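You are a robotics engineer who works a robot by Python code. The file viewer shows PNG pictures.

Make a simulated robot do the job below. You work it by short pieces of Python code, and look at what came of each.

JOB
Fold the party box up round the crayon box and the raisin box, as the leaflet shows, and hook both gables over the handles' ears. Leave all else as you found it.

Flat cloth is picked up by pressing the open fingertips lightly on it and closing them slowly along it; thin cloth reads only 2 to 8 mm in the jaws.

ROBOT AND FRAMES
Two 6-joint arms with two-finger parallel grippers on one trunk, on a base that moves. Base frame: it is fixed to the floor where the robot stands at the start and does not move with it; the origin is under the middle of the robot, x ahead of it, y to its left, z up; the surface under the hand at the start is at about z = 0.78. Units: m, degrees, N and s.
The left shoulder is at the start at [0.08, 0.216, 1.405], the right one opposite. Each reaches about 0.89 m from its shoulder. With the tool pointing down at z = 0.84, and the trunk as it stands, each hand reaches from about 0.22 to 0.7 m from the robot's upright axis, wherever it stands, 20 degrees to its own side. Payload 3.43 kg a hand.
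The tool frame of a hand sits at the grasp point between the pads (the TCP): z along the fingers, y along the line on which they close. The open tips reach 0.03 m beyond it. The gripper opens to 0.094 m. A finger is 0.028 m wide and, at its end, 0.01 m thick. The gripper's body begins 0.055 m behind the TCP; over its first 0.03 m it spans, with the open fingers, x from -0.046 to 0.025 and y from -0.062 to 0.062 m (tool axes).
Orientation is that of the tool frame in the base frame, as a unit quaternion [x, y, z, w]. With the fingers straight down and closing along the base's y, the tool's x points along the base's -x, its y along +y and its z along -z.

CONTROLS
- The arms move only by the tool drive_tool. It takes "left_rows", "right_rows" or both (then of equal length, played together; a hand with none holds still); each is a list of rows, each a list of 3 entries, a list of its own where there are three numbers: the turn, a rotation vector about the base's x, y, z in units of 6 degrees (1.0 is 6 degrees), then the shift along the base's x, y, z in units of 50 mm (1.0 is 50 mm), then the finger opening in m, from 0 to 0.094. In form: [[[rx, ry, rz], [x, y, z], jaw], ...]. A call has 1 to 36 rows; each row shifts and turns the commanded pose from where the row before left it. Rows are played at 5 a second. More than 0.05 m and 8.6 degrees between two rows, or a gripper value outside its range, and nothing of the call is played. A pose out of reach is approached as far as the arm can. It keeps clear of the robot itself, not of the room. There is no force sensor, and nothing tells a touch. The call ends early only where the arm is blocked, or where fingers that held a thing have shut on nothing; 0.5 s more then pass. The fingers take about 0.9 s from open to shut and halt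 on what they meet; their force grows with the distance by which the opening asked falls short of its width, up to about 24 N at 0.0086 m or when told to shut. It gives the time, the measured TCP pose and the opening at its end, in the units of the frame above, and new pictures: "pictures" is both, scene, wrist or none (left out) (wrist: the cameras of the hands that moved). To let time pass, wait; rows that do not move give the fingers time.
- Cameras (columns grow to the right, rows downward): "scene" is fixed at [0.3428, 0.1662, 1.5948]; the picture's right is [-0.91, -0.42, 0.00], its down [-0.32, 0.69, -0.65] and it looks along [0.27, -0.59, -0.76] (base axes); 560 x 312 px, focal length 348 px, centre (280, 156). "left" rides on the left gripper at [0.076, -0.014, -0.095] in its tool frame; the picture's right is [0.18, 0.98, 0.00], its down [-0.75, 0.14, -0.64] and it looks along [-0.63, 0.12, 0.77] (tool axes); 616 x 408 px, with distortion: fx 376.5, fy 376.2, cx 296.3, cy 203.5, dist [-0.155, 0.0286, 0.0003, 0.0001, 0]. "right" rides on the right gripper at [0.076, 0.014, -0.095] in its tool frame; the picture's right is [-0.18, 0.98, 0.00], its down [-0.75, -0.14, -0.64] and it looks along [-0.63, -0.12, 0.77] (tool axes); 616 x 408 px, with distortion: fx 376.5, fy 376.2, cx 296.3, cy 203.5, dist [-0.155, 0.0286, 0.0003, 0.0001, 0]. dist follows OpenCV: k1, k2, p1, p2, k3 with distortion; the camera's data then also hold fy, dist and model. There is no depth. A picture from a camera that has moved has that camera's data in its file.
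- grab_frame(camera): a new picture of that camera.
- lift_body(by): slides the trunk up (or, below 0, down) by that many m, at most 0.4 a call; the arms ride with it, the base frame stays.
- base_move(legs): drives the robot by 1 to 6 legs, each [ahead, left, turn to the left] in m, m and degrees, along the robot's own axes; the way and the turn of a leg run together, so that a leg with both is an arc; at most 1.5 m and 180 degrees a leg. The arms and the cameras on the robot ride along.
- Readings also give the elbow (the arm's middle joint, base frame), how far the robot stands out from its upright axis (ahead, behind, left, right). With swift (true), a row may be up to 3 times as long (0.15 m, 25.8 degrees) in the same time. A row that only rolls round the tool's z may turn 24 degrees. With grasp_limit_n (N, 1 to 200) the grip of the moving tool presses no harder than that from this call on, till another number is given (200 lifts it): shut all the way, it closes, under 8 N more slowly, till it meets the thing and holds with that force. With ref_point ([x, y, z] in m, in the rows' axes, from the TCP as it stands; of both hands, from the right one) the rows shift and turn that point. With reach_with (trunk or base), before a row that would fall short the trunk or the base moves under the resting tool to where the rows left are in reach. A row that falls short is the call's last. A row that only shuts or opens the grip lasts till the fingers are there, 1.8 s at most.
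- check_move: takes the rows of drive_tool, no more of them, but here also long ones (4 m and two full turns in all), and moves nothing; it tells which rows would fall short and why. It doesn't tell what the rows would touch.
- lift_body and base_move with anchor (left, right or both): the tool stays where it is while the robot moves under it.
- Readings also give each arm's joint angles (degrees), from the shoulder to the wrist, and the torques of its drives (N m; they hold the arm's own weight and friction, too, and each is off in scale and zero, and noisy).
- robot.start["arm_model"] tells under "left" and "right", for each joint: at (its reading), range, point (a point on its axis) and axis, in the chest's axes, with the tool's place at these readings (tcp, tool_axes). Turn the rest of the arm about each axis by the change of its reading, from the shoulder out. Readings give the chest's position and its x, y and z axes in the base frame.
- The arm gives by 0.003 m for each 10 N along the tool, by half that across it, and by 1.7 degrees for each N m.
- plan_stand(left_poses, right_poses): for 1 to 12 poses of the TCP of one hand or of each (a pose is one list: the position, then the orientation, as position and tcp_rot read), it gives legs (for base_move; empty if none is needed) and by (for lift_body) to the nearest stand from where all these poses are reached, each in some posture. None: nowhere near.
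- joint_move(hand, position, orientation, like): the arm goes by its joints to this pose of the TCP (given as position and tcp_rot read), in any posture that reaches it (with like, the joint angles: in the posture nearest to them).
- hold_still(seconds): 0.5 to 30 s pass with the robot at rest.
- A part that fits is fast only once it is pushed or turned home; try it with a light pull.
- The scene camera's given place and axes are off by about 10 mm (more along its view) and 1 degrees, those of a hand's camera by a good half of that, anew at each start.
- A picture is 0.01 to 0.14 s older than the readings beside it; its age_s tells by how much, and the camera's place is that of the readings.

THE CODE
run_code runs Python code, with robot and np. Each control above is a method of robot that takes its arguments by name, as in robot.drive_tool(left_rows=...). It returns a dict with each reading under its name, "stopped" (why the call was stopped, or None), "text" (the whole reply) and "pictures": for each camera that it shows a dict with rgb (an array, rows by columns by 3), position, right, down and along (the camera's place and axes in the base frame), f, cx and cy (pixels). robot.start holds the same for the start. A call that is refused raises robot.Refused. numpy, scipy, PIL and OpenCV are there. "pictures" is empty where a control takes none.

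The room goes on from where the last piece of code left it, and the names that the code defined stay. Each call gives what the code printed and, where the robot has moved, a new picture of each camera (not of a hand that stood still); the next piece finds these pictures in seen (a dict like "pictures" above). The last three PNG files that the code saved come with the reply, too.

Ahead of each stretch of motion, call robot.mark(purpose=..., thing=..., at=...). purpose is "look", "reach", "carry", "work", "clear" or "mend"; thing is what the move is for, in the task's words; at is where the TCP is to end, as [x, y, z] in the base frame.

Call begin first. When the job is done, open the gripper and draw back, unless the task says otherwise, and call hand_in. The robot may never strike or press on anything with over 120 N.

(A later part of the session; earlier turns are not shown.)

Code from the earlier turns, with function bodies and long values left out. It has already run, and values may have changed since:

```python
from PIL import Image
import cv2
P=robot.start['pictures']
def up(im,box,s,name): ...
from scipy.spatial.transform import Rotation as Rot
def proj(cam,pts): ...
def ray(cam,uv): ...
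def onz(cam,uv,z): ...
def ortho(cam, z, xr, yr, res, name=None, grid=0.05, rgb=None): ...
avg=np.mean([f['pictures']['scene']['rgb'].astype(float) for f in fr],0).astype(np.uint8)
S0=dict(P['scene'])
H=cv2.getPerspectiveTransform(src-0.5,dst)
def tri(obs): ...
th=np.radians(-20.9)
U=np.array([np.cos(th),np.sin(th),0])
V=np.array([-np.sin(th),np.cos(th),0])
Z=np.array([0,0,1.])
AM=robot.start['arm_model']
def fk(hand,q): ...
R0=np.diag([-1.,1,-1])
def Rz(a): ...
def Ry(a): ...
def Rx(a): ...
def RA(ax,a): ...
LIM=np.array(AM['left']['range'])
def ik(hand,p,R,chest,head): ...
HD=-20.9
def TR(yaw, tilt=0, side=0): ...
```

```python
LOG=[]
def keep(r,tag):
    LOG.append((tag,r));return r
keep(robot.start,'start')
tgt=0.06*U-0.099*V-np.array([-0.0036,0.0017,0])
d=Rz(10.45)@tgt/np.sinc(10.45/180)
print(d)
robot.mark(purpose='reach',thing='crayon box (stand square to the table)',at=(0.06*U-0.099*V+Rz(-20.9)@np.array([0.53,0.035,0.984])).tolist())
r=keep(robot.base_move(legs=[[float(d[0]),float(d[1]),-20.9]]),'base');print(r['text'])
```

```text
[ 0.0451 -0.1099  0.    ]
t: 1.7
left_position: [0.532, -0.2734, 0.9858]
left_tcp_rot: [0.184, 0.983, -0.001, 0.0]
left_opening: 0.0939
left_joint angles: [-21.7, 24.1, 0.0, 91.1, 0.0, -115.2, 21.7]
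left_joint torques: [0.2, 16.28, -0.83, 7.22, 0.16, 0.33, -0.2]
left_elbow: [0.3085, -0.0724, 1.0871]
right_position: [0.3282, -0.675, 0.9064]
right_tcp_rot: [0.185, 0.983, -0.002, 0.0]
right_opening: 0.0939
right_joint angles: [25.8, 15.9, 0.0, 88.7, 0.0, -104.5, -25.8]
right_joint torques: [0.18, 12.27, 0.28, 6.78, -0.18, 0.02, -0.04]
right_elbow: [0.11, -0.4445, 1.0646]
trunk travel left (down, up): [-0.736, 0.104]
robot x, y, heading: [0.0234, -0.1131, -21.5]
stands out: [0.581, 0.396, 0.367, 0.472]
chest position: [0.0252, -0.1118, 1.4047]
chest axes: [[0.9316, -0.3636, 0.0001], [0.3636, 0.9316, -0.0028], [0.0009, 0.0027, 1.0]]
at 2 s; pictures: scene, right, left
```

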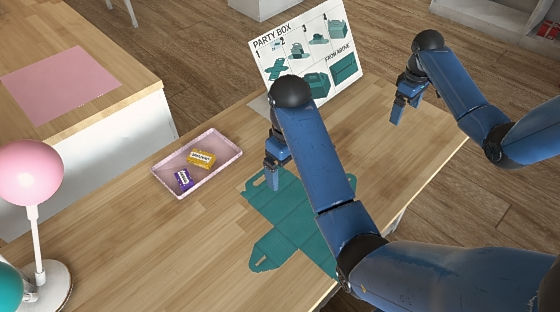

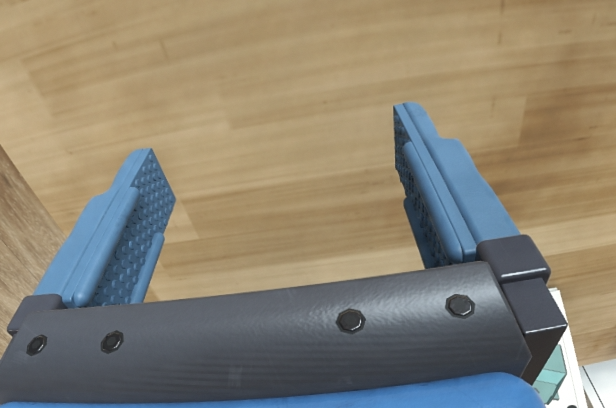

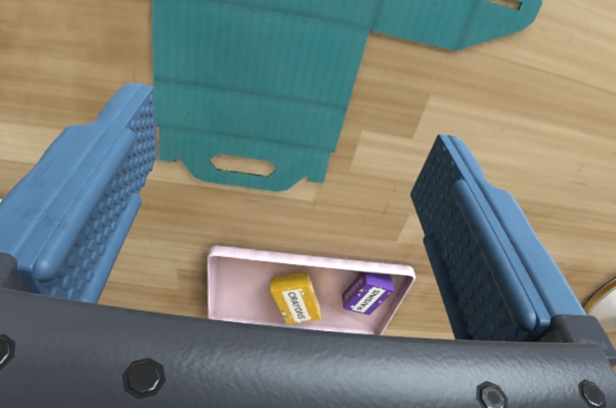

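```python
def grab(c,n=3):
    fs=[robot.grab_frame(camera=c)['pictures'][c] for i in range(n)]
    o=dict(fs[-1]);o['rgb']=np.mean([f['rgb'].astype(float) for f in fs],0).round().astype(np.uint8);return o
S1=grab('scene');L1=grab('left');
print({k:v for k,v in L1.items() if k!='rgb'})
Image.fromarray(cv2.warpPerspective(S1['rgb'],H,(1400,1100),flags=cv2.INTER_LANCZOS4)).resize((900,700)).save('a.png')
up(L1['rgb'],(190,230,430,350),6,'b.png')
up(S1['rgb'],(290,200,490,312),6,'c.png')
```

```text
{'position': array([ 0.455 , -0.2575,  1.0794]), 'right': array([ 0.1853,  0.9827, -0.0032]), 'down': array([ 0.7543, -0.1402,  0.6413]), 'along': array([ 0.6298, -0.1212, -0.7672]), 'f': 376.5, 'cx': 296.3, 'cy': 203.5, 'fy': 376.2, 'dist': array([-0.155 ,  0.0286,  0.0003,  0.0001,  0.    ]), 'model': 'radial', 'age_s': 0.108}
at 2 s; pictures: a.png, b.png, c.png
```

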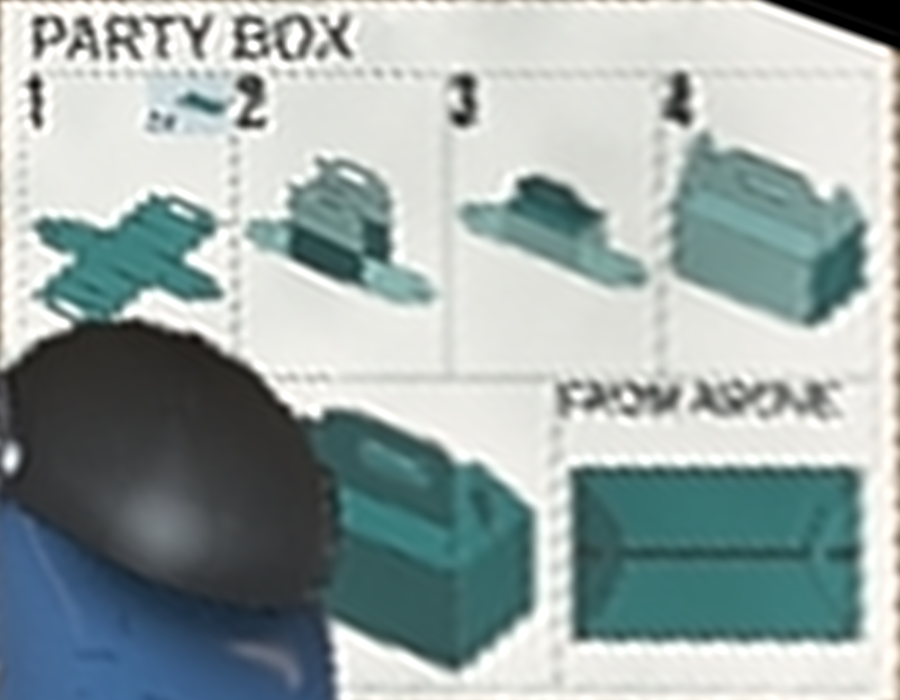

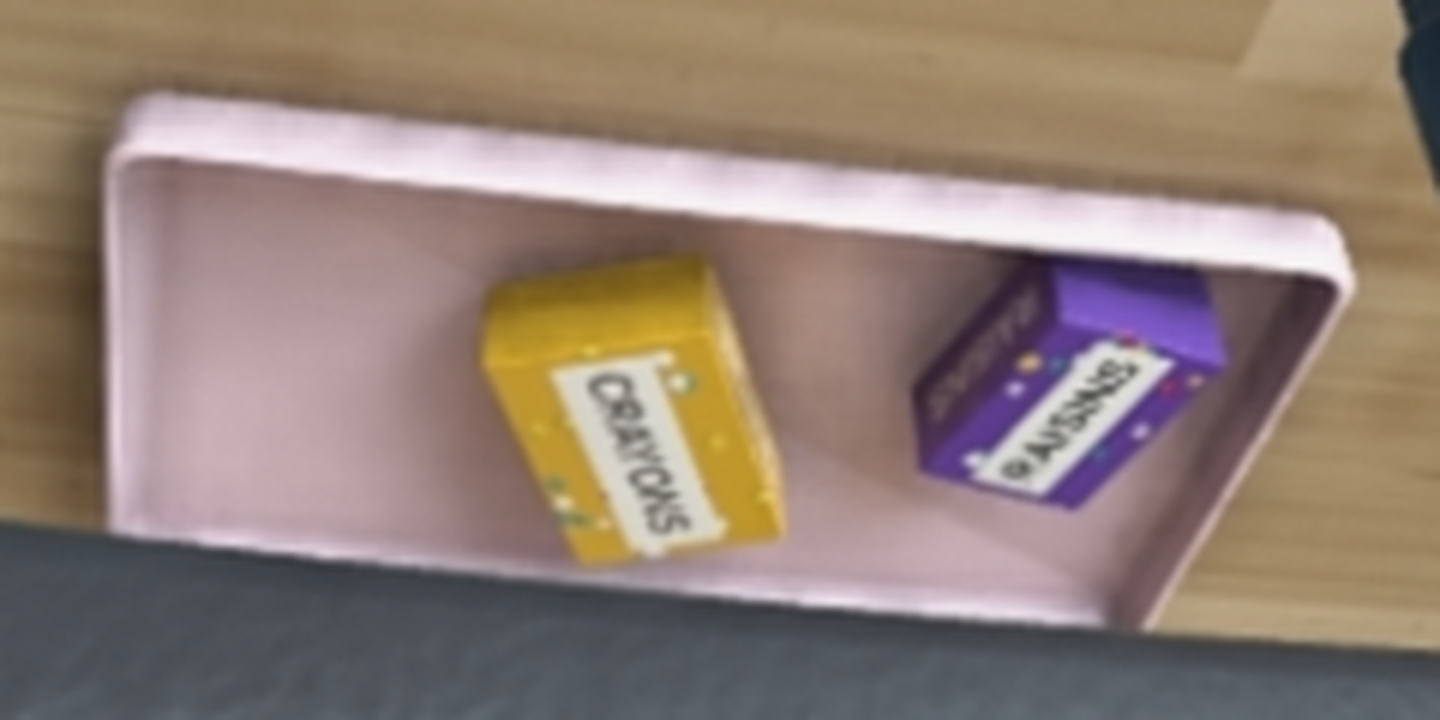

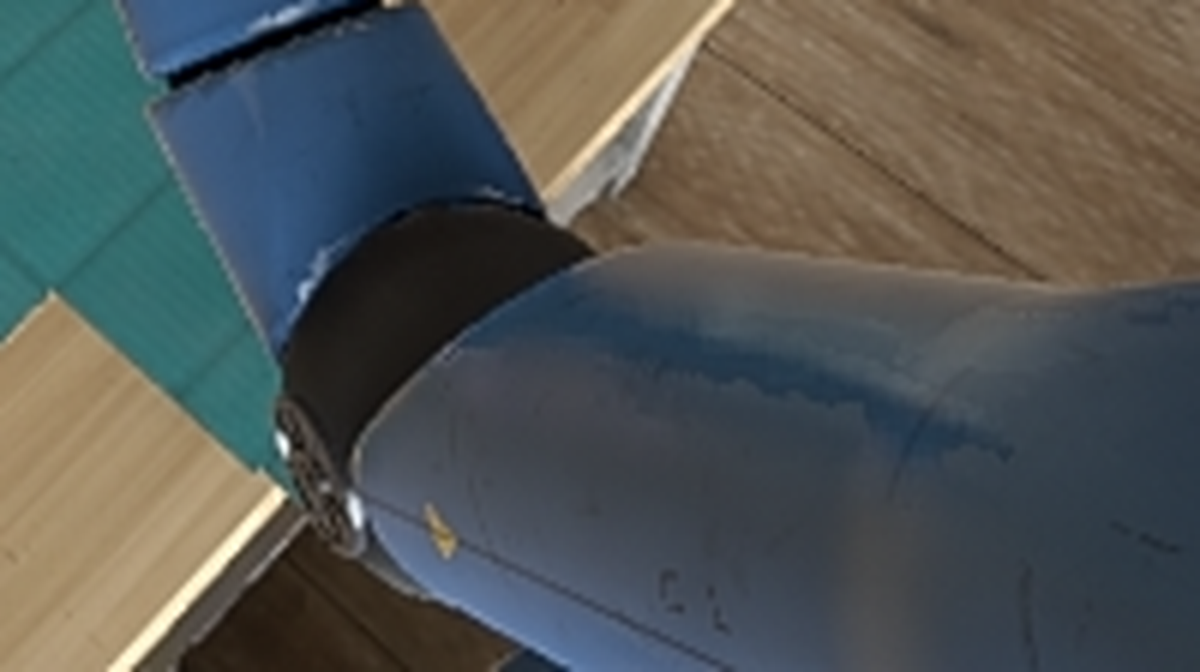

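```python
C0=np.array([0.483,-0.292,0.78])
def plane_view(cam,O,A,B,ar,br,res,name=None,grid=0.01,lab=0.02):
    # up = +A, left = +B
    a=np.arange(ar[1],ar[0],-res);b=np.arange(br[1],br[0],-res)
    X,Y=np.meshgrid(a,b,indexing='ij')
    uv=proj(cam,O+X.reshape(-1,1)*A+Y.reshape(-1,1)*B).astype(np.float32)
    out=np.ascontiguousarray(cv2.remap(cam['rgb'],uv[:,0].reshape(X.shape),uv[:,1].reshape(X.shape),cv2.INTER_CUBIC))
    if grid:
        for x in np.arange(np.ceil(ar[0]/grid)*grid,ar[1],grid):
            r=int(round((ar[1]-x)/res))
            if r<out.shape[0]:
                out[r,::6]=(255,255,255)
                if abs(x/lab-round(x/lab))<.01: cv2.putText(out,'%d'%round(x*1000),(2,r-2),0,0.4,(255,255,0),1)
        for y in np.arange(np.ceil(br[0]/grid)*grid,br[1],grid):
            c=int(round((br[1]-y)/res))
            if c<out.shape[1]:
                out[::6,c]=(255,255,255)
                if abs(y/lab-round(y/lab))<.01: cv2.putText(out,'%d'%round(y*1000),(c+2,12),0,0.4,(255,255,0),1)
    if name: Image.fromarray(out).save(name)
    return out
plane_view(L1,C0,U,V,(0.0,0.23),(-0.1,0.22),0.00025,'a.png')
plane_view(P['right'],C0,U,V,(0.0,0.23),(-0.2,0.12),0.00025,'b.png')
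plane_view(S0,C0,U,V,(-0.23,0.23),(-0.22,0.22),0.0004,'c.png')
```

```text
at 2 s; pictures: a.png, b.png, c.png
```

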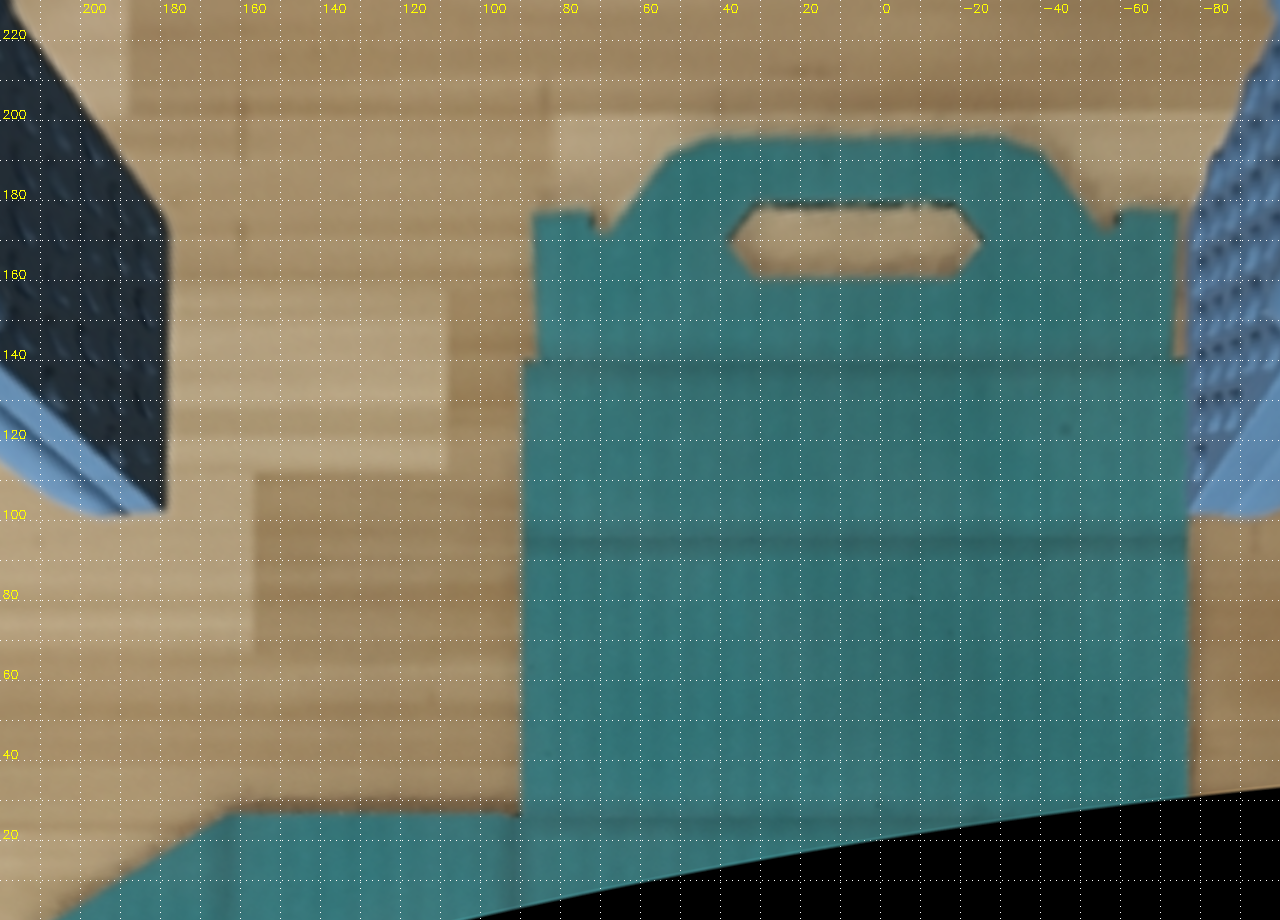

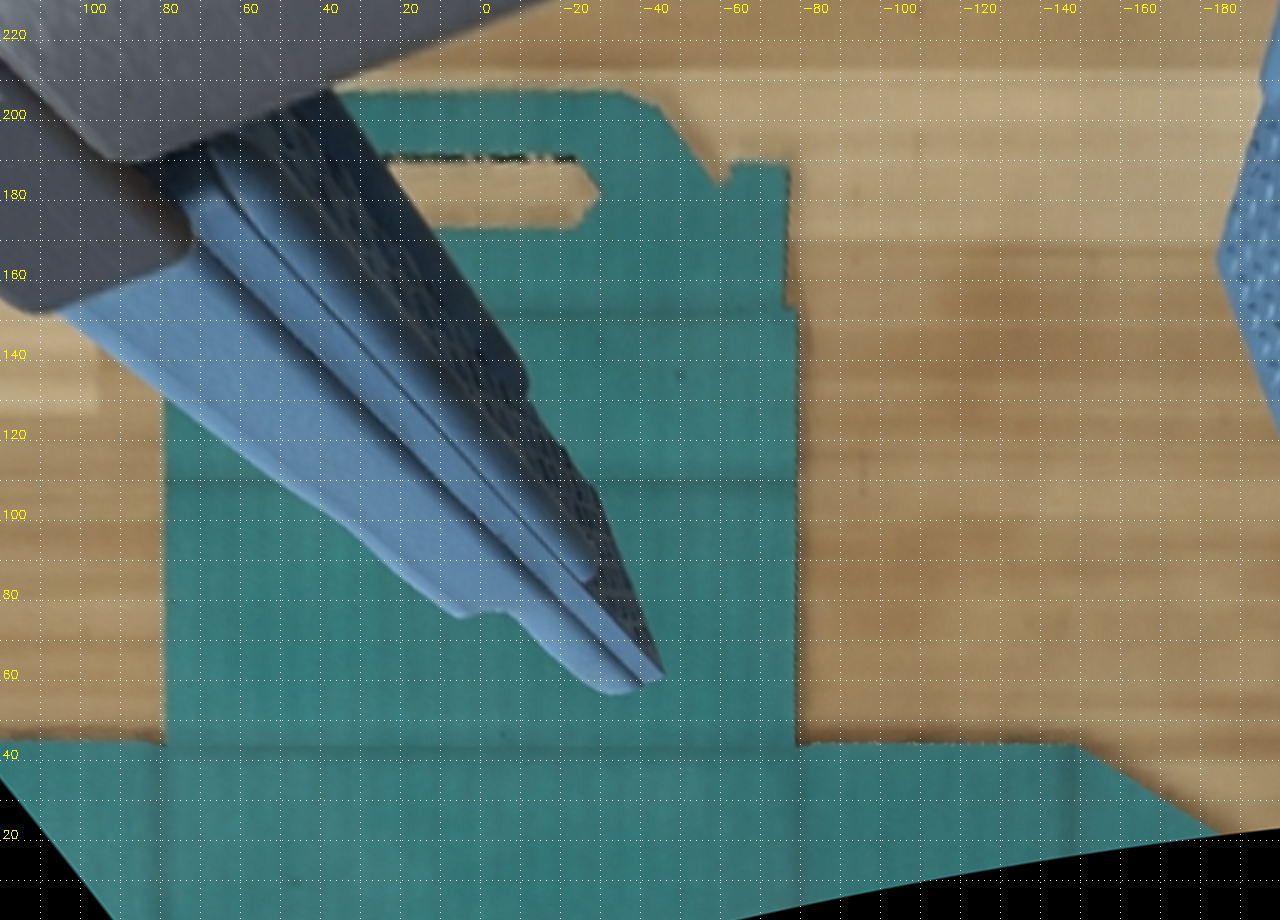

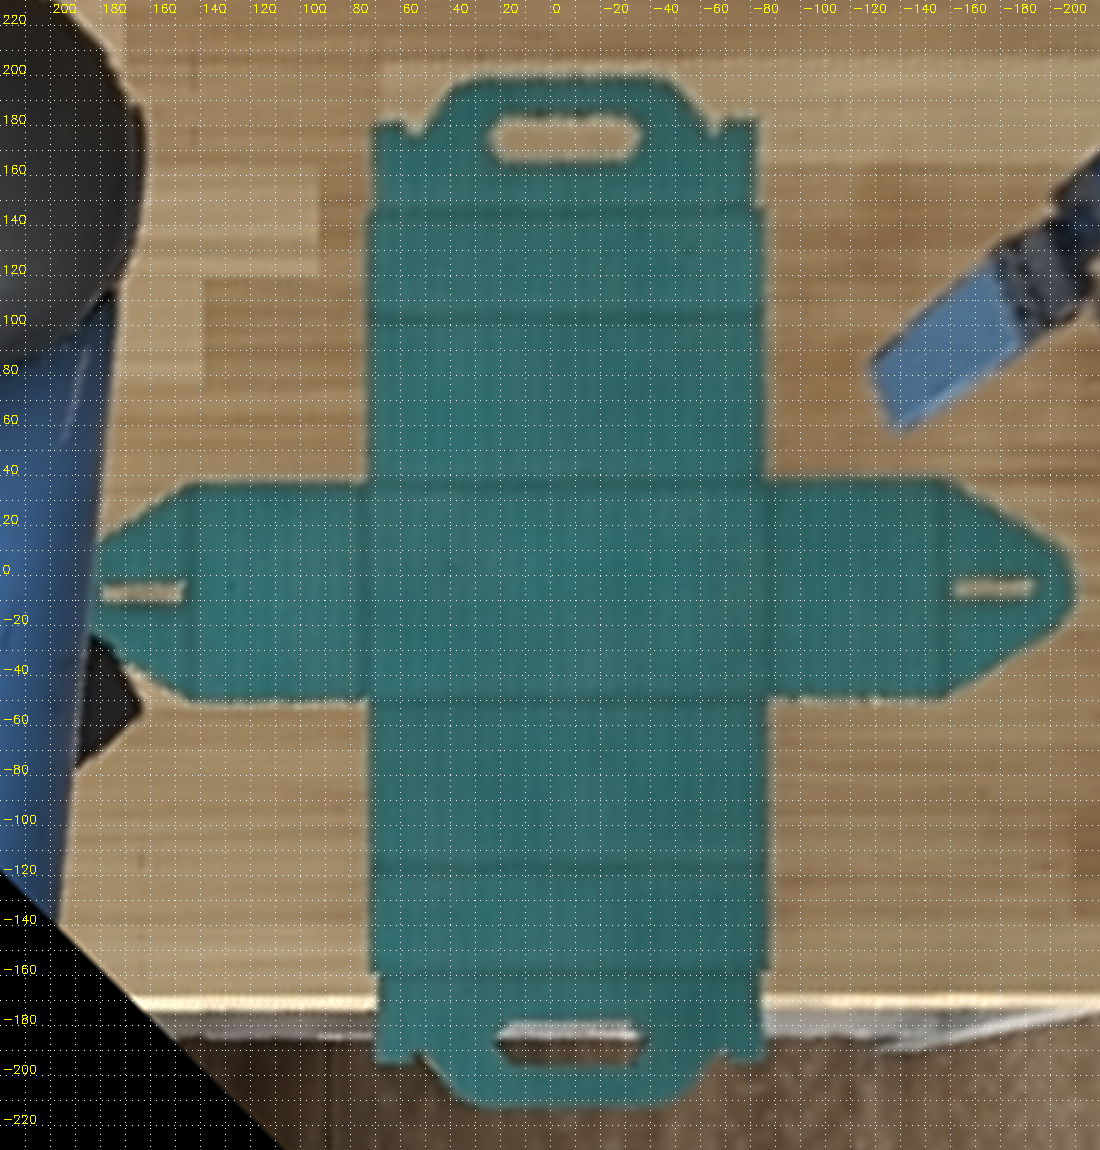

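```python
def zoom(cam,box,s,step=10,gam=1.0):
    x0,y0,x1,y1=box;im=cam['rgb'][y0:y1,x0:x1]
    if gam!=1: im=(255*(im/255.)**gam).astype(np.uint8)
    o=np.ascontiguousarray(cv2.resize(im,None,fx=s,fy=s,interpolation=cv2.INTER_CUBIC))
    if step:
      for x in range((x0+step-1)//step*step,x1,step):
        c=int((x-x0+.5)*s);o[::8,c]=(255,255,0);cv2.putText(o,str(x),(c+1,10),0,0.35,(255,255,0),1)
      for y in range((y0+step-1)//step*step,y1,step):
        c=int((y-y0+.5)*s);o[c,::8]=(255,255,0);cv2.putText(o,str(y),(1,c-1),0,0.35,(255,255,0),1)
    return o
def save(o,n): Image.fromarray(o).save(n)
R1=grab('right')
save(np.hstack([zoom(L1,(90,75,180,215),7),zoom(L1,(395,120,485,260),7)]),'a.png')
save(np.hstack([zoom(R1,(100,135,190,275),7),zoom(R1,(380,90,470,230),7)]),'b.png')
save(np.vstack([np.hstack([zoom(L1,(0,325,180,408),4),zoom(L1,(456,325,616,408),4)]),np.hstack([zoom(R1,(0,285,180,368),4),zoom(R1,(325,285,485,368),4)])]),'c.png')
```

```text
at 2 s; pictures: a.png, b.png, c.png
```

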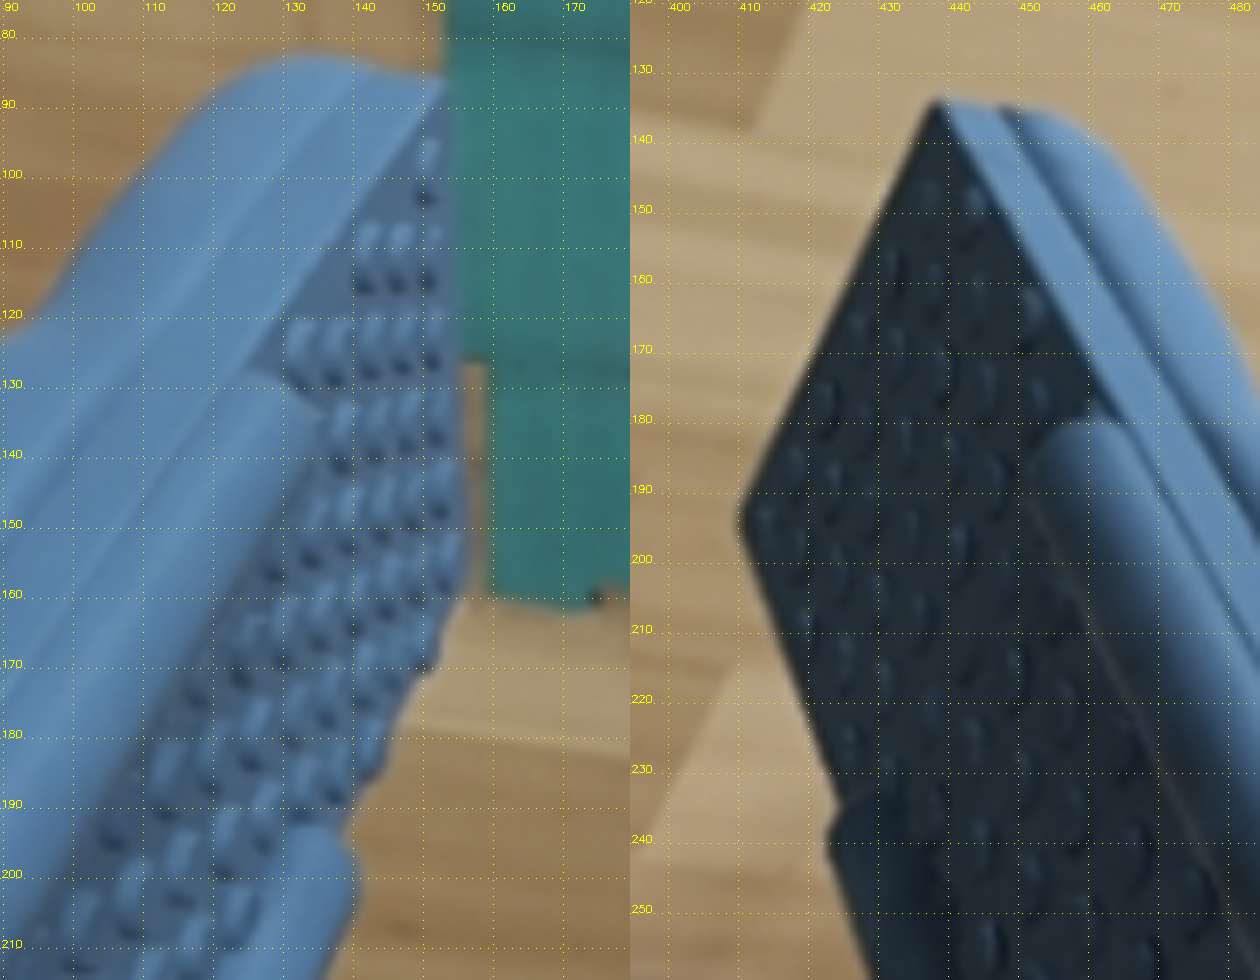

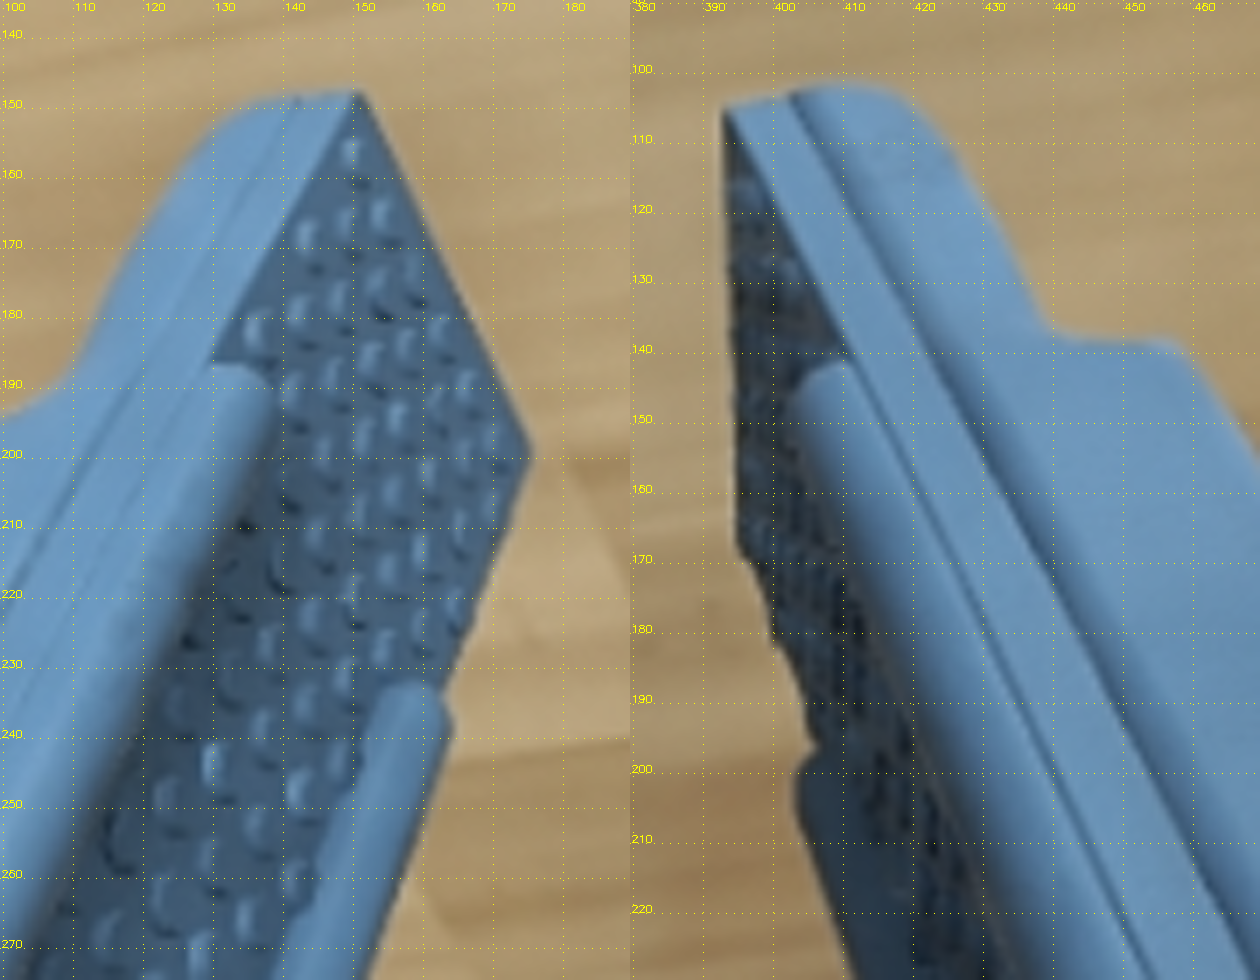

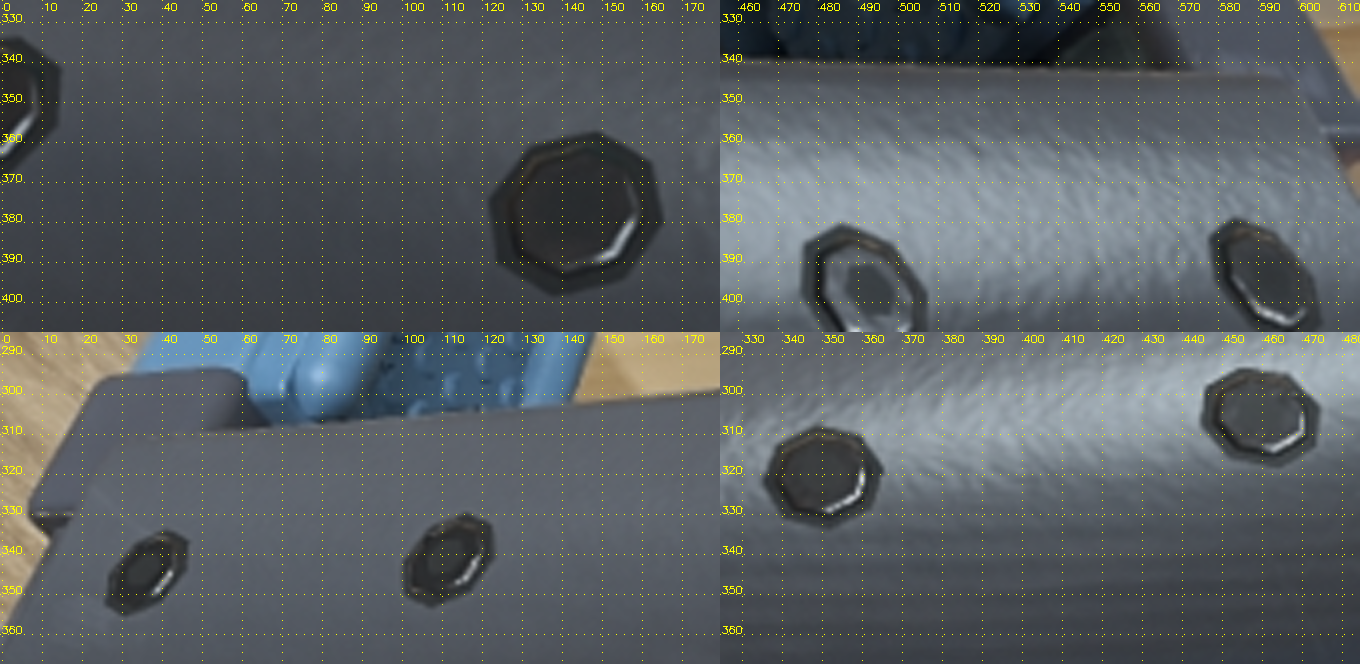

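```python
from scipy.optimize import least_squares
def camR(c):
    M=np.stack([c['right'],c['down'],c['along']],1);u,s,vt=np.linalg.svd(M);return u@vt
def corr(c,e):
    R=camR(c);o=dict(c);o['position']=c['position']+R@e[:3];R2=R@Rot.from_rotvec(e[3:]).as_matrix()
    o['right'],o['down'],o['along']=R2.T;return o
def toolcam(h):
    c=P[h];Rt=Rot.from_quat(robot.start[h+'_tcp_rot']).as_matrix();pt=np.array(robot.start[h+'_position'])
    o=dict(c);o['position']=Rt.T@(c['position']-pt);o['right'],o['down'],o['along']=(Rt.T@camR(c)).T;return o
TC={h:toolcam(h) for h in('left','right')}
for h in TC: print(h,TC[h]['position'],TC[h]['right'],TC[h]['down'],TC[h]['along'])
for h,c in (('left',L1),('right',R1)):
    Rt=Rot.from_quat(r[h+'_tcp_rot']).as_matrix();print(h,Rt.T@(c['position']-r[h+'_position']),(Rt.T@camR(c)).T.ravel())
def px(c,u,v): return proj(c,C0+u/1000*U+v/1000*V)[0]
OBS=[]
for nm,(u,v) in dict(bfl=(26.5,89.7),efl=(176.7,86.8),efr=(177.8,-74.3),hfl=(169.3,38),hfr=(169.3,-25.5),rfl=(140,89),wfl=(26.8,163.5),w1=(112.5,108.2),w2=(67,156.3),sp=(122.7,-46.2)).items(): OBS.append(('left',L1,nm,px(L1,u,v),0.7))
for nm,(u,v) in dict(bfl=(44.3,79),bfr=(44,-78.8),efr=(189.3,-77),hfr=(181.7,-30),rfr=(153,-79),wfr=(44.3,-149.5),w1=(126,96),sp=(136.2,-50)).items(): OBS.append(('right',P['right'],nm,px(P['right'],u,v),0.7))
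for nm,(u,v) in dict(bfl=(37,73.3),bfr=(39,-86.3),bnl=(-50.7,72),bnr=(-48.5,-87.5),efl=(180.3,71),efr=(182.5,-83.5),enl=(-195.5,70),enr=(-193.5,-86),hfl=(174,24.5),hfr=(175,-37),wfl=(36.3,143.5),wfr=(39.5,-157),wnl=(-51,143),wnr=(-48,-158),w1=(120,92.3),w2=(75.3,139)).items(): OBS.append(('scene',S0,nm,px(S0,u,v),0.4))
OBS.append(('left',P['left'],'wfl',proj(P['left'],[0.5688,-0.168,0.78])[0],1.0))
GO={'left':dict(t00=(153.2,85.8),t01=(156.8,155.5),t10=(438,133.5),t11=(409.5,194),s2=(143.5,377.8),s3=(491.5,396.3),s4=(591.6,393.8)),
    'right':dict(t00=(151,147.5),t01=(175.8,199.3),t10=(392.7,104.8),t11=(394.8,167.5),s1=(36,344.6),s2=(111.4,341.3),s3=(350.3,320.7),s4=(459.7,305.6))}
def unpack(x):
    E={'left':x[0:6],'right':x[6:12],'scene':x[12:18]}
    w,tz,sx,sz,s1,s2,ty=x[18:25]
    G=dict(t00=(w,-ty,tz),t01=(-w,-ty,tz),t10=(w,ty,tz),t11=(-w,ty,tz),s1=(sx,-s1,sz),s2=(sx,-s2,sz),s3=(sx,s2,sz),s4=(sx,s1,sz))
    c=x[25:28];Rb=Rz(x[28]);a,b,eu,ev,hu,hv,ru,wv=x[29:37]
    B={}
    for fn,su in(('f',1),('n',-1)):
        for lr,sv in(('l',1),('r',-1)):
            for k,(u,v) in dict(b=(a,b),e=(eu,ev),h=(hu,hv),r=(ru,b),w=(a,wv)).items(): B[k+fn+lr]=c+Rb@[su*u,sv*v,0]
    B['w1']=c+Rb@[x[37],x[38],-.0015];B['w2']=c+Rb@[x[39],x[40],-.0015];B['sp']=c+Rb@[x[41],x[42],0]
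    return E,G,B
def resid(x):
    E,G,B=unpack(x);o=[]
    for h,c,nm,uv,s in OBS: o+=list((proj(corr(c,E[h]),B[nm])[0]-uv)/s)
    for h in GO:
        for nm,uv in GO[h].items(): o+=list((proj(corr(TC[h],E[h]),G[nm])[0]-uv)/(1.0 if nm[0]=='t' else 2))
    for h,(sp,sr) in dict(left=(.005,.01),right=(.005,.01),scene=(.01,.015)).items(): o+=list(E[h][:3]/sp)+list(E[h][3:]/sr)
    o+=[(x[18]-.014)/.001,(x[19]-.03)/.001,(x[24]-.047)/.0005]
    return np.array(o)
x0=np.r_[np.zeros(18),.014,.03,.025,-.065,.04,.02,.047,C0,-20.9,.044,.079,.189,.077,.181,.03,.153,.15,.126,.096,.08,.14,.136,-.05]
sol=least_squares(resid,x0,x_scale=np.r_[np.full(28,.01),1,np.full(14,.01)]);X=sol.x
sd=np.sqrt(np.diag(np.linalg.inv(sol.jac.T@sol.jac)))
print(sol.cost,len(sol.fun));print(X[:18].reshape(3,6));print(X[18:25]);print(X[25:29],sd[25:29]);print(X[29:37]);print(np.round(sol.fun,1))
```

```text
left [ 0.0765 -0.0125 -0.0965] [ 0.1838  0.983  -0.0017] [-0.7532  0.1397 -0.6428] [-0.6316  0.1194  0.766 ]
right [ 0.0742  0.0131 -0.0942] [-0.1865  0.9825  0.0003] [-0.7532 -0.1427 -0.6421] [-0.6308 -0.12    0.7666]
left [ 0.0775 -0.0132 -0.0936] [ 0.1827  0.9832  0.0012 -0.7542  0.1409 -0.6414 -0.6307  0.1163  0.7672]
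right [ 0.0755  0.0131 -0.0934] [-0.1835  0.983  -0.0017 -0.7554 -0.1421 -0.6396 -0.629  -0.1161  0.7687]
25.965471247438398 121
[[-0.0019 -0.0028  0.0185 -0.0125  0.0035  0.0049]
 [ 0.0095 -0.0011 -0.0049  0.0134  0.0005  0.0008]
 [-0.0079  0.0026 -0.007  -0.0067 -0.001   0.0107]]
[ 0.0136  0.0295  0.023  -0.0629  0.0398  0.0219  0.0472]
[  0.4794  -0.2808   0.7798 -21.0153] [0.0011 0.0005 0.0019 0.1257]
[0.0439 0.0794 0.1883 0.0772 0.1805 0.0304 0.1526 0.1503]
[-0.   0.3  0.1  0.5 -0.7  0.1  0.2  0.1 -0.2  0.5  0.5  0.3  0.9 -0.2  0.2 -0.1  0.3  0.3 -0.4  0.4 -1.4  0.1 -0.7  0.3  0.6 -0.4  0.2 -0.5  0.1 -0.1  0.7
 -0.6 -0.3  0.6  0.4 -0.3  0.2 -0.4  0.3  0.  -0.4  0.2  0.2  0.6 -1.  -0.2 -0.3 -0.2 -0.3 -1.1 -0.1  0.3 -0.1 -0.  -0.2  0.3 -0.5  0.1  0.6 -0.4 -0.2  0.4
  0.7  0.1  0.6  0.6  0.6 -0.3 -0.8 -1.6  0.3 -0.  -0.1  1.3 -0.  -0.9  0.  -0.9  0.2 -0.  -0.2  0.2 -0.8 -0.5  0.3  0.4  0.6  0.9  0.3  0.6  0.7 -1.3 -0.6
 -0.1 -1.   0.1 -0.2  0.1  0.3  0.2 -0.4 -0.6  3.7 -1.3  0.4  0.5  1.9 -0.2 -1.   1.3  0.1  0.1 -0.8  0.3 -0.7 -0.4 -0.1  0.7 -0.4 -0.5  0.5]
at 2 s; pictures: none, as the robot has not moved
```

```python
E,G,B=unpack(X)
def cc(c,h): return corr(c,E[h])
Lc=cc(L1,'left');Sc=cc(S0,'scene')
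lp=lambda x,y:(190+x/6-.5,230+y/6-.5); sp=lambda x,y:(140+x/10-.5,120+y/10-.5)
for nm,a,b in [('cr near-right',(483,365),(758,340)),('cr near-left',(708,335),(700,445)),('cr far-left',(785,538),(462,380)),('cr far-right',(580,568),(528,282)),
 ('ra near-right',(1060,322),(520,615)),('ra near-left',(1228,365),(410,670)),('ra far-left',(1075,512),(337,535)),('ra far-right',(920,468),(455,478)),
 ('tray near-right',(112,152),(1025,305)),('tray near-left',(1352,277),(385,775))]:
    print(nm,tri([(Lc,lp(*a)),(Sc,sp(*b))]),onz(Lc,lp(*a),0.808))
C=np.array([0.4794,-0.2808,0.779]);HD=-21.0
U=Rz(HD)[:,0];V=Rz(HD)[:,1]
ortho(Lc,0.808,(0.72,0.92),(-0.42,-0.17),0.0003,'a.png',0.02);ortho(Sc,0.808,(0.72,0.92),(-0.42,-0.17),0.0003,'b.png',0.02)
```

```text
cr near-right (array([ 0.8042, -0.3564,  0.8062]), [array([-0.7,  0.8]), array([-0. ,  0.4])]) [ 0.8005 -0.3546  0.808 ]
cr near-left (array([ 0.7958, -0.3117,  0.8116]), [array([-0.6,  0.8]), array([0. , 0.4])]) [ 0.7993 -0.3116  0.808 ]
cr far-left (array([ 0.8781, -0.309 ,  0.8042]), [array([-0.5,  0.6]), array([0. , 0.3])]) [ 0.8707 -0.3075  0.808 ]
cr far-right (array([ 0.885 , -0.3536,  0.8008]), [array([ 0.2, -0.2]), array([ 0. , -0.1])]) [ 0.8739 -0.3514  0.808 ]
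ra near-right (array([ 0.8173, -0.2464,  0.801 ]), [array([ 0.2, -0.4]), array([-0. , -0.2])]) [ 0.8085 -0.2471  0.808 ]
ra near-left (array([ 0.832 , -0.2155,  0.8056]), [array([ 0.1, -0.2]), array([-0. , -0.1])]) [ 0.829  -0.2161  0.808 ]
ra far-left (array([ 0.8793, -0.2473,  0.8041]), [array([ 0.2, -0.3]), array([-0. , -0.1])]) [ 0.8736 -0.2477  0.808 ]
ra far-right (array([ 0.8603, -0.2784,  0.8024]), [array([-0.3,  0.5]), array([0. , 0.3])]) [ 0.8507 -0.2775  0.808 ]
tray near-right (array([ 0.7435, -0.41  ,  0.7956]), [array([-0.,  0.]), array([-0.,  0.])]) [ 0.7304 -0.403   0.808 ]
tray near-left (array([ 0.8253, -0.1891,  0.7938]), [array([ 0.1, -0.3]), array([-0. , -0.1])]) [ 0.8067 -0.1931  0.808 ]
at 2 s; pictures: a.png, b.png
```

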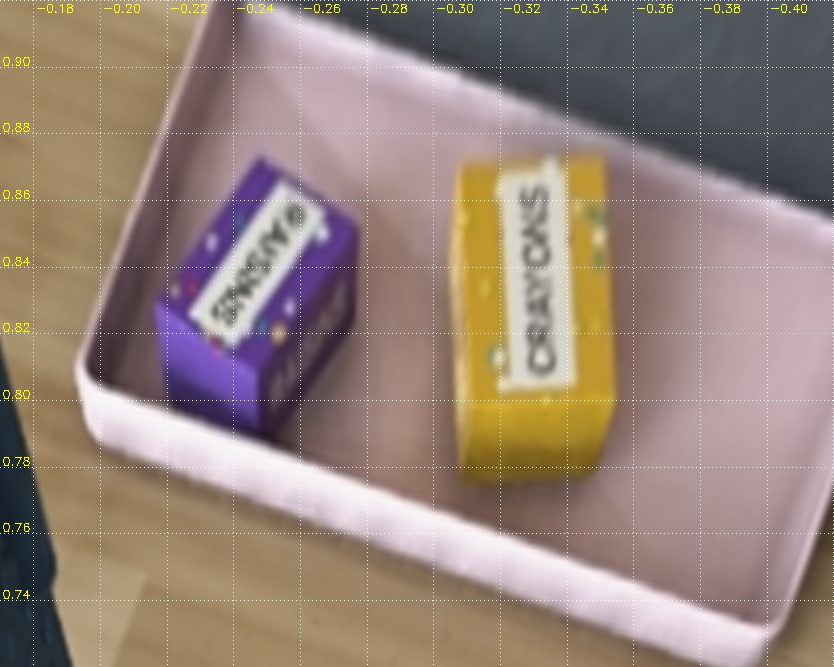

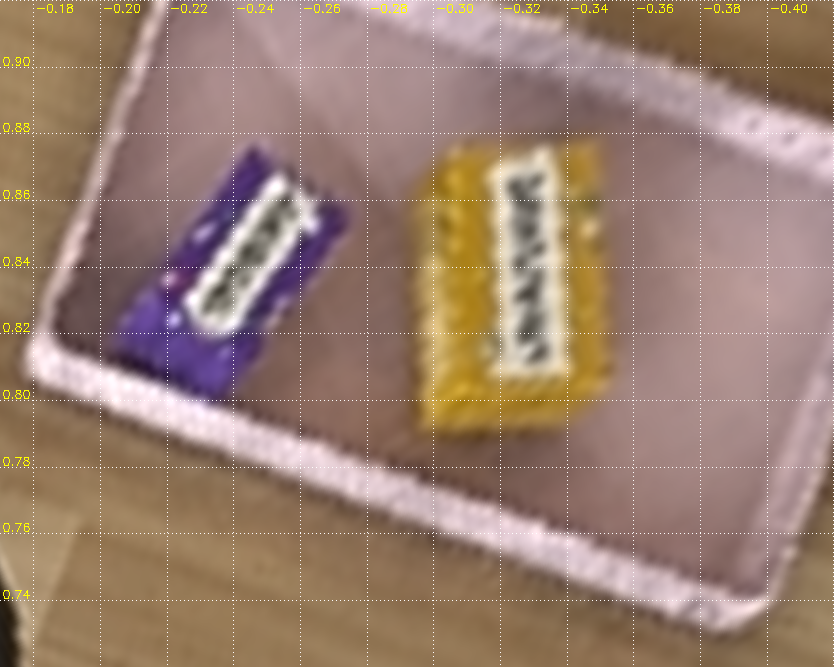

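```python
from scipy.spatial.transform import Slerp
from scipy.interpolate import PchipInterpolator
ZT=0.7785
C=np.array([0.4794,-0.2808,ZT])
def bx(u,v,z): return C+u*U+v*V+z*Z
def tobx(p): d=np.asarray(p)-C;return np.array([d@U,d@V,d[2]])
def quat(R): return Rot.from_matrix(R).as_quat().tolist()
ST=r
def pose(h,st=None):
    st=st or ST;return np.array(st[h+'_position']),Rot.from_quat(st[h+'_tcp_rot']).as_matrix()
chest=np.array(ST['chest position']);head=-21.35
CR=np.array([0.842,-0.332,0]);RAI=np.array([0.847,-0.247,0])
def grasp_pose(c,yaw,tilt,back,zlow):
    R=TR(yaw,tilt);low=R@np.array([0.014,0,0.03])
    return c-back*Rz(yaw)[:,0]+zlow*Z-low,R
for cz in (1.16,1.12,1.08):
    ch=np.r_[chest[:2],cz]
    for t in (38,42,45):
        p,R=grasp_pose(CR,2.5,t,0.008,0.785);print(cz,t,ik('right',p,R,ch,head))
    for t in (25,30):
        p,R=grasp_pose(RAI,-35,t,0.003,0.786);print(' L',cz,t,ik('left',p,R,ch,head))
pr,Rr=grasp_pose(CR,2.5,45,0.008,0.785);pl,Rl=grasp_pose(RAI,-35,30,0.003,0.786)
print(robot.plan_stand(right_poses=[list(pr)+quat(Rr)],left_poses=[list(pl)+quat(Rl)])['text'])
```

```text
1.16 38 far 0.019
1.16 42 far 0.009
1.16 45 far 0.002
 L 1.16 25 ([([-2, 59, 0, 39, 5, -73, -12], True), ([-2, 59, 0, 39, -175, 73, 168], False)], 'elbow z 1.003')
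 L 1.16 30 ([([-2, 53, 0, 48, 6, -72, -13], True), ([-2, 53, 0, 48, -174, 72, 167], False)], 'elbow z 0.971')
1.12 38 far 0.010
1.12 42 ([([-22, 69, 0, 18, 2, -45, -3], True), ([-22, 69, 0, 18, -178, 45, 177], False)], 'elbow z 1.025')
1.12 45 ([([-22, 62, 0, 30, 2, -47, -3], True), ([-22, 62, 0, 30, -178, 47, 177], False)], 'elbow z 0.985')
 L 1.12 25 ([([-2, 59, 0, 44, 5, -79, -12], True), ([-2, 59, 0, 44, -175, 79, 168], False)], 'elbow z 0.967')
 L 1.12 30 ([([-2, 54, 0, 53, 6, -78, -12], True), ([-2, 54, 0, 53, -174, 78, 168], False)], 'elbow z 0.938')
1.08 38 far 0.003
1.08 42 ([([-22, 66, 0, 30, 2, -55, -3], True), ([-22, 66, 0, 30, -178, 55, 177], False)], 'elbow z 0.968')
1.08 45 ([([-22, 62, 0, 38, 2, -55, -3], True), ([-22, 62, 0, 38, -178, 55, 177], False)], 'elbow z 0.944')
 L 1.08 25 ([([-2, 61, 0, 47, 5, -84, -11], True), ([-2, 61, 0, 47, -175, 84, 169], False)], 'elbow z 0.938')
 L 1.08 30 ([([-2, 56, 0, 56, 6, -83, -11], True), ([-2, 56, 0, 56, -174, 83, 169], False)], 'elbow z 0.910')
legs: [[0.15, 0.15, 0.0]]
by: -0.2
at 2 s; pictures: scene
```

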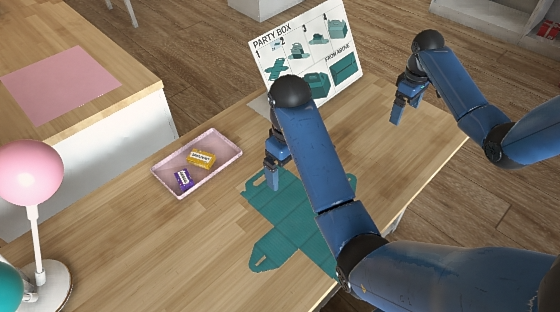

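```python
CMD={}
def sync(h,jaw=None):
    p,R=pose(h);CMD[h]=(p,R,CMD[h][2] if jaw is None else jaw)
for h in('left','right'): sync(h,0.094)
def path(h,wps,start=None,ease=True):
    # wps: (n rows, pos, R, jaw); smooth through the way points
    p,R,j=start or CMD[h];T=[0];Ps=[p];Rs=[R];Js=[j]
    for n,p2,R2,j2 in wps:
        T.append(T[-1]+n);Ps.append(Ps[-1] if p2 is None else np.asarray(p2,float));Rs.append(Rs[-1] if R2 is None else R2);Js.append(Js[-1] if j2 is None else j2)
    t=np.arange(1,T[-1]+1)
    def pc(Y):
        Y=np.array(Y,float)
        if ease: return PchipInterpolator([-1]+T+[T[-1]+1],np.concatenate([Y[:1],Y,Y[-1:]]))(t)
        return PchipInterpolator(T,Y)(t)
    ang=np.cumsum([0]+[Rot.from_matrix(Rs[i+1]@Rs[i].T).magnitude()+1e-6 for i in range(len(T)-1)])
    RR=Slerp(ang,Rot.from_matrix(np.array(Rs)))(np.clip(pc(ang),0,ang[-1])).as_matrix()
    return list(zip(pc(Ps),RR,np.interp(t,T,Js)))
def rows(h,ps,start=None):
    p,R,j=start or CMD[h];o=[]
    for p2,R2,j2 in ps:
        o.append([(Rot.from_matrix(R2@R.T).as_rotvec(degrees=True)/6).tolist(),((p2-p)/0.05).tolist(),float(np.clip(j2,0,0.094))]);p,R=p2,R2
    return o
def pad(left,right):
    n=max(len(left or []),len(right or []));d={}
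    for h,ps in(('left',left),('right',right)):
        if ps: d[h]=list(ps)+[ps[-1]]*(n-len(ps))
    return d
def check(left=None,right=None):
    d=pad(left,right);kw={h+'_rows':rows(h,ps) for h,ps in d.items()}
    for k,v in kw.items(): print(k,len(v),'max deg %.1f mm %.0f'%(max(np.linalg.norm(x[0]) for x in v)*6,max(np.linalg.norm(x[1]) for x in v)*50))
    print(robot.check_move(**kw)['text'])
def report(r):
    print('t',r['t'],'stopped',r['stopped'],'chest',r['chest position'])
    for h in('left','right'):
        p,R=pose(h,r);e=p-CMD[h][0]
        print(h,'box',np.round(tobx(p)*1000,1),'err',np.round(np.array([e@U,e@V,e[2]])*1000,1),np.round(Rot.from_matrix(R@CMD[h][1].T).as_rotvec(degrees=True),1),'jaw',r[h+'_opening'],r[h+'_joint angles'],r[h+'_joint torques'])
def go(left=None,right=None,tag='',**kw):
    global ST
    d=pad(left,right)
    for h,ps in d.items(): kw[h+'_rows']=rows(h,ps)
    r=robot.drive_tool(**kw);ST=keep(r,tag)
    for h,ps in d.items(): CMD[h]=ps[-1]
    if r['stopped']: print(r['text'])
    report(r);return r
for dz,t in((0.30,42),(0.30,45),(0.27,45)):
    pr,Rr=grasp_pose(CR,2.5,t,0.008,0.785)
    print(dz,t);check(left=path('left',[(14,pl+dz*Z+0.1*V,Rl,0.06)]),right=path('right',[(20,pr+dz*Z,Rr,0.07)]))
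```

```text
0.3 42
left_rows 20 max deg 3.5 mm 42
right_rows 20 max deg 3.6 mm 48
every row is in reach
0.3 45
left_rows 20 max deg 3.5 mm 42
right_rows 20 max deg 3.8 mm 48
every row is in reach
0.27 45
left_rows 20 max deg 3.5 mm 41
right_rows 20 max deg 3.8 mm 47
every row is in reach
at 2 s; pictures: scene
```

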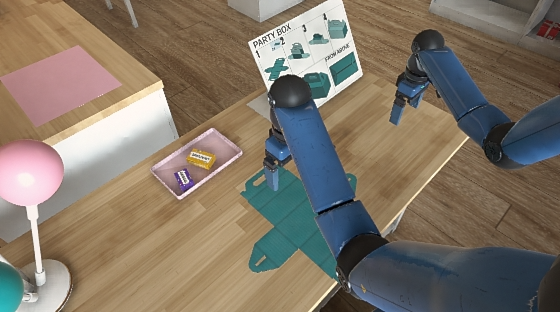

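```python
pr,Rr=grasp_pose(CR,2.5,44,0.008,0.785);pl,Rl=grasp_pose(RAI,-35,28,0.003,0.786)
DZ=0.29
hr=pr+np.array([-0.015,0,0.06]);hl=pl+0.065*V-0.01*U+0.075*Z
robot.mark(purpose='reach',thing='crayon box and raisin box',at=hr.tolist())
go(left=path('left',[(14,hl+DZ*Z,Rl,0.054)]),right=path('right',[(20,hr+DZ*Z,Rr,0.07)]),tag='hi',pictures='wrist')
def lift(by,anchor=None):
    global ST
    c0=np.array(ST['chest position'])
    r=robot.lift_body(by=by,**({'anchor':anchor} if anchor else {}));ST=keep(r,'lift')
    for h in('left','right'):
        if anchor not in(h,'both'): CMD[h]=(CMD[h][0]+by*Z,)+CMD[h][1:]
    report(r)
if not ST['stopped']: lift(-DZ)
```

```text
t 6.8 stopped None chest [0.0243, -0.1176, 1.4038]
left box [315.7 227.6 404. ] err [-0.8 -1.9 -1.6] [ 0.4 -0.  -0.2] jaw 0.0545 [4.4, 58.8, 0.0, 59.2, 8.3, -91.3, -16.3] [0.39, 24.66, -0.73, 7.45, 0.2, 0.77, -0.15]
right box [326.5  67.8 385.8] err [ 0.8 -1.5 -2. ] [ 0.4  0.1 -0. ] jaw 0.0708 [-21.7, 59.6, 0.0, 47.4, 2.0, -63.1, -2.2] [-0.01, 23.69, -0.04, 7.6, -0.02, 0.82, -0.16]
t 10.8 stopped None chest [0.0237, -0.1179, 1.1147]
left box [316.3 227.  115.1] err [-0.2 -2.4 -0.5] [ 0.4 -0.  -0.2] jaw 0.0545 [4.4, 58.9, 0.0, 58.9, 8.3, -91.2, -16.3] [0.17, 24.48, -0.41, 7.19, 0.21, 0.83, -0.18]
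right box [326.7  68.6  97.2] err [ 1.1 -0.6 -0.6] [ 0.4  0.1 -0. ] jaw 0.0708 [-21.8, 59.7, 0.0, 47.6, 1.9, -63.3, -2.1] [-0.06, 23.27, 0.08, 7.52, 0.01, 0.98, -0.12]
at 11 s; pictures: scene, right, left
```

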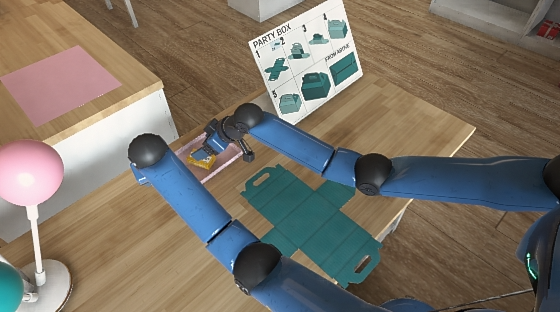

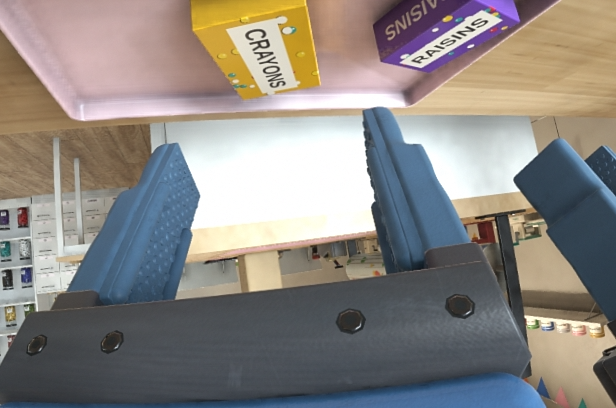

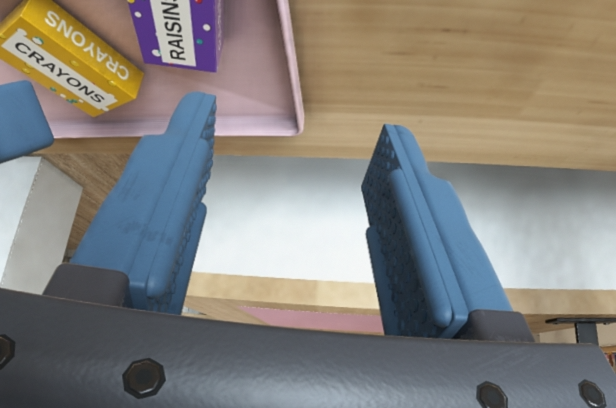

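```python
S2=grab('scene');L2=grab('left');R2=grab('right')
Lc=cc(L2,'left');Rc=cc(R2,'right');Sc=cc(S2,'scene')
o=zoom(S2,(180,90,290,190),10,0)
p,R=pose('right')
for q in [(0,0,0),(0.076,0.014,-0.095),(0,0,-0.205),(0.025,.062,-.055),(0.025,-.062,-.055),(-0.046,.062,-.055),(-0.046,-.062,-.055)]:
    uv=(proj(Sc,p+R@q)[0]-[180,90]+.5)*10;cv2.circle(o,tuple(uv.astype(int).tolist()),4,(255,0,0),-1)
save(o,'c.png')
ortho(Lc,0.804,(0.76,0.92),(-0.38,-0.17),0.0003,'a.png',0.02);ortho(Rc,0.804,(0.76,0.92),(-0.38,-0.17),0.0003,'b.png',0.02)
```

```text
at 11 s; pictures: c.png, a.png, b.png
```

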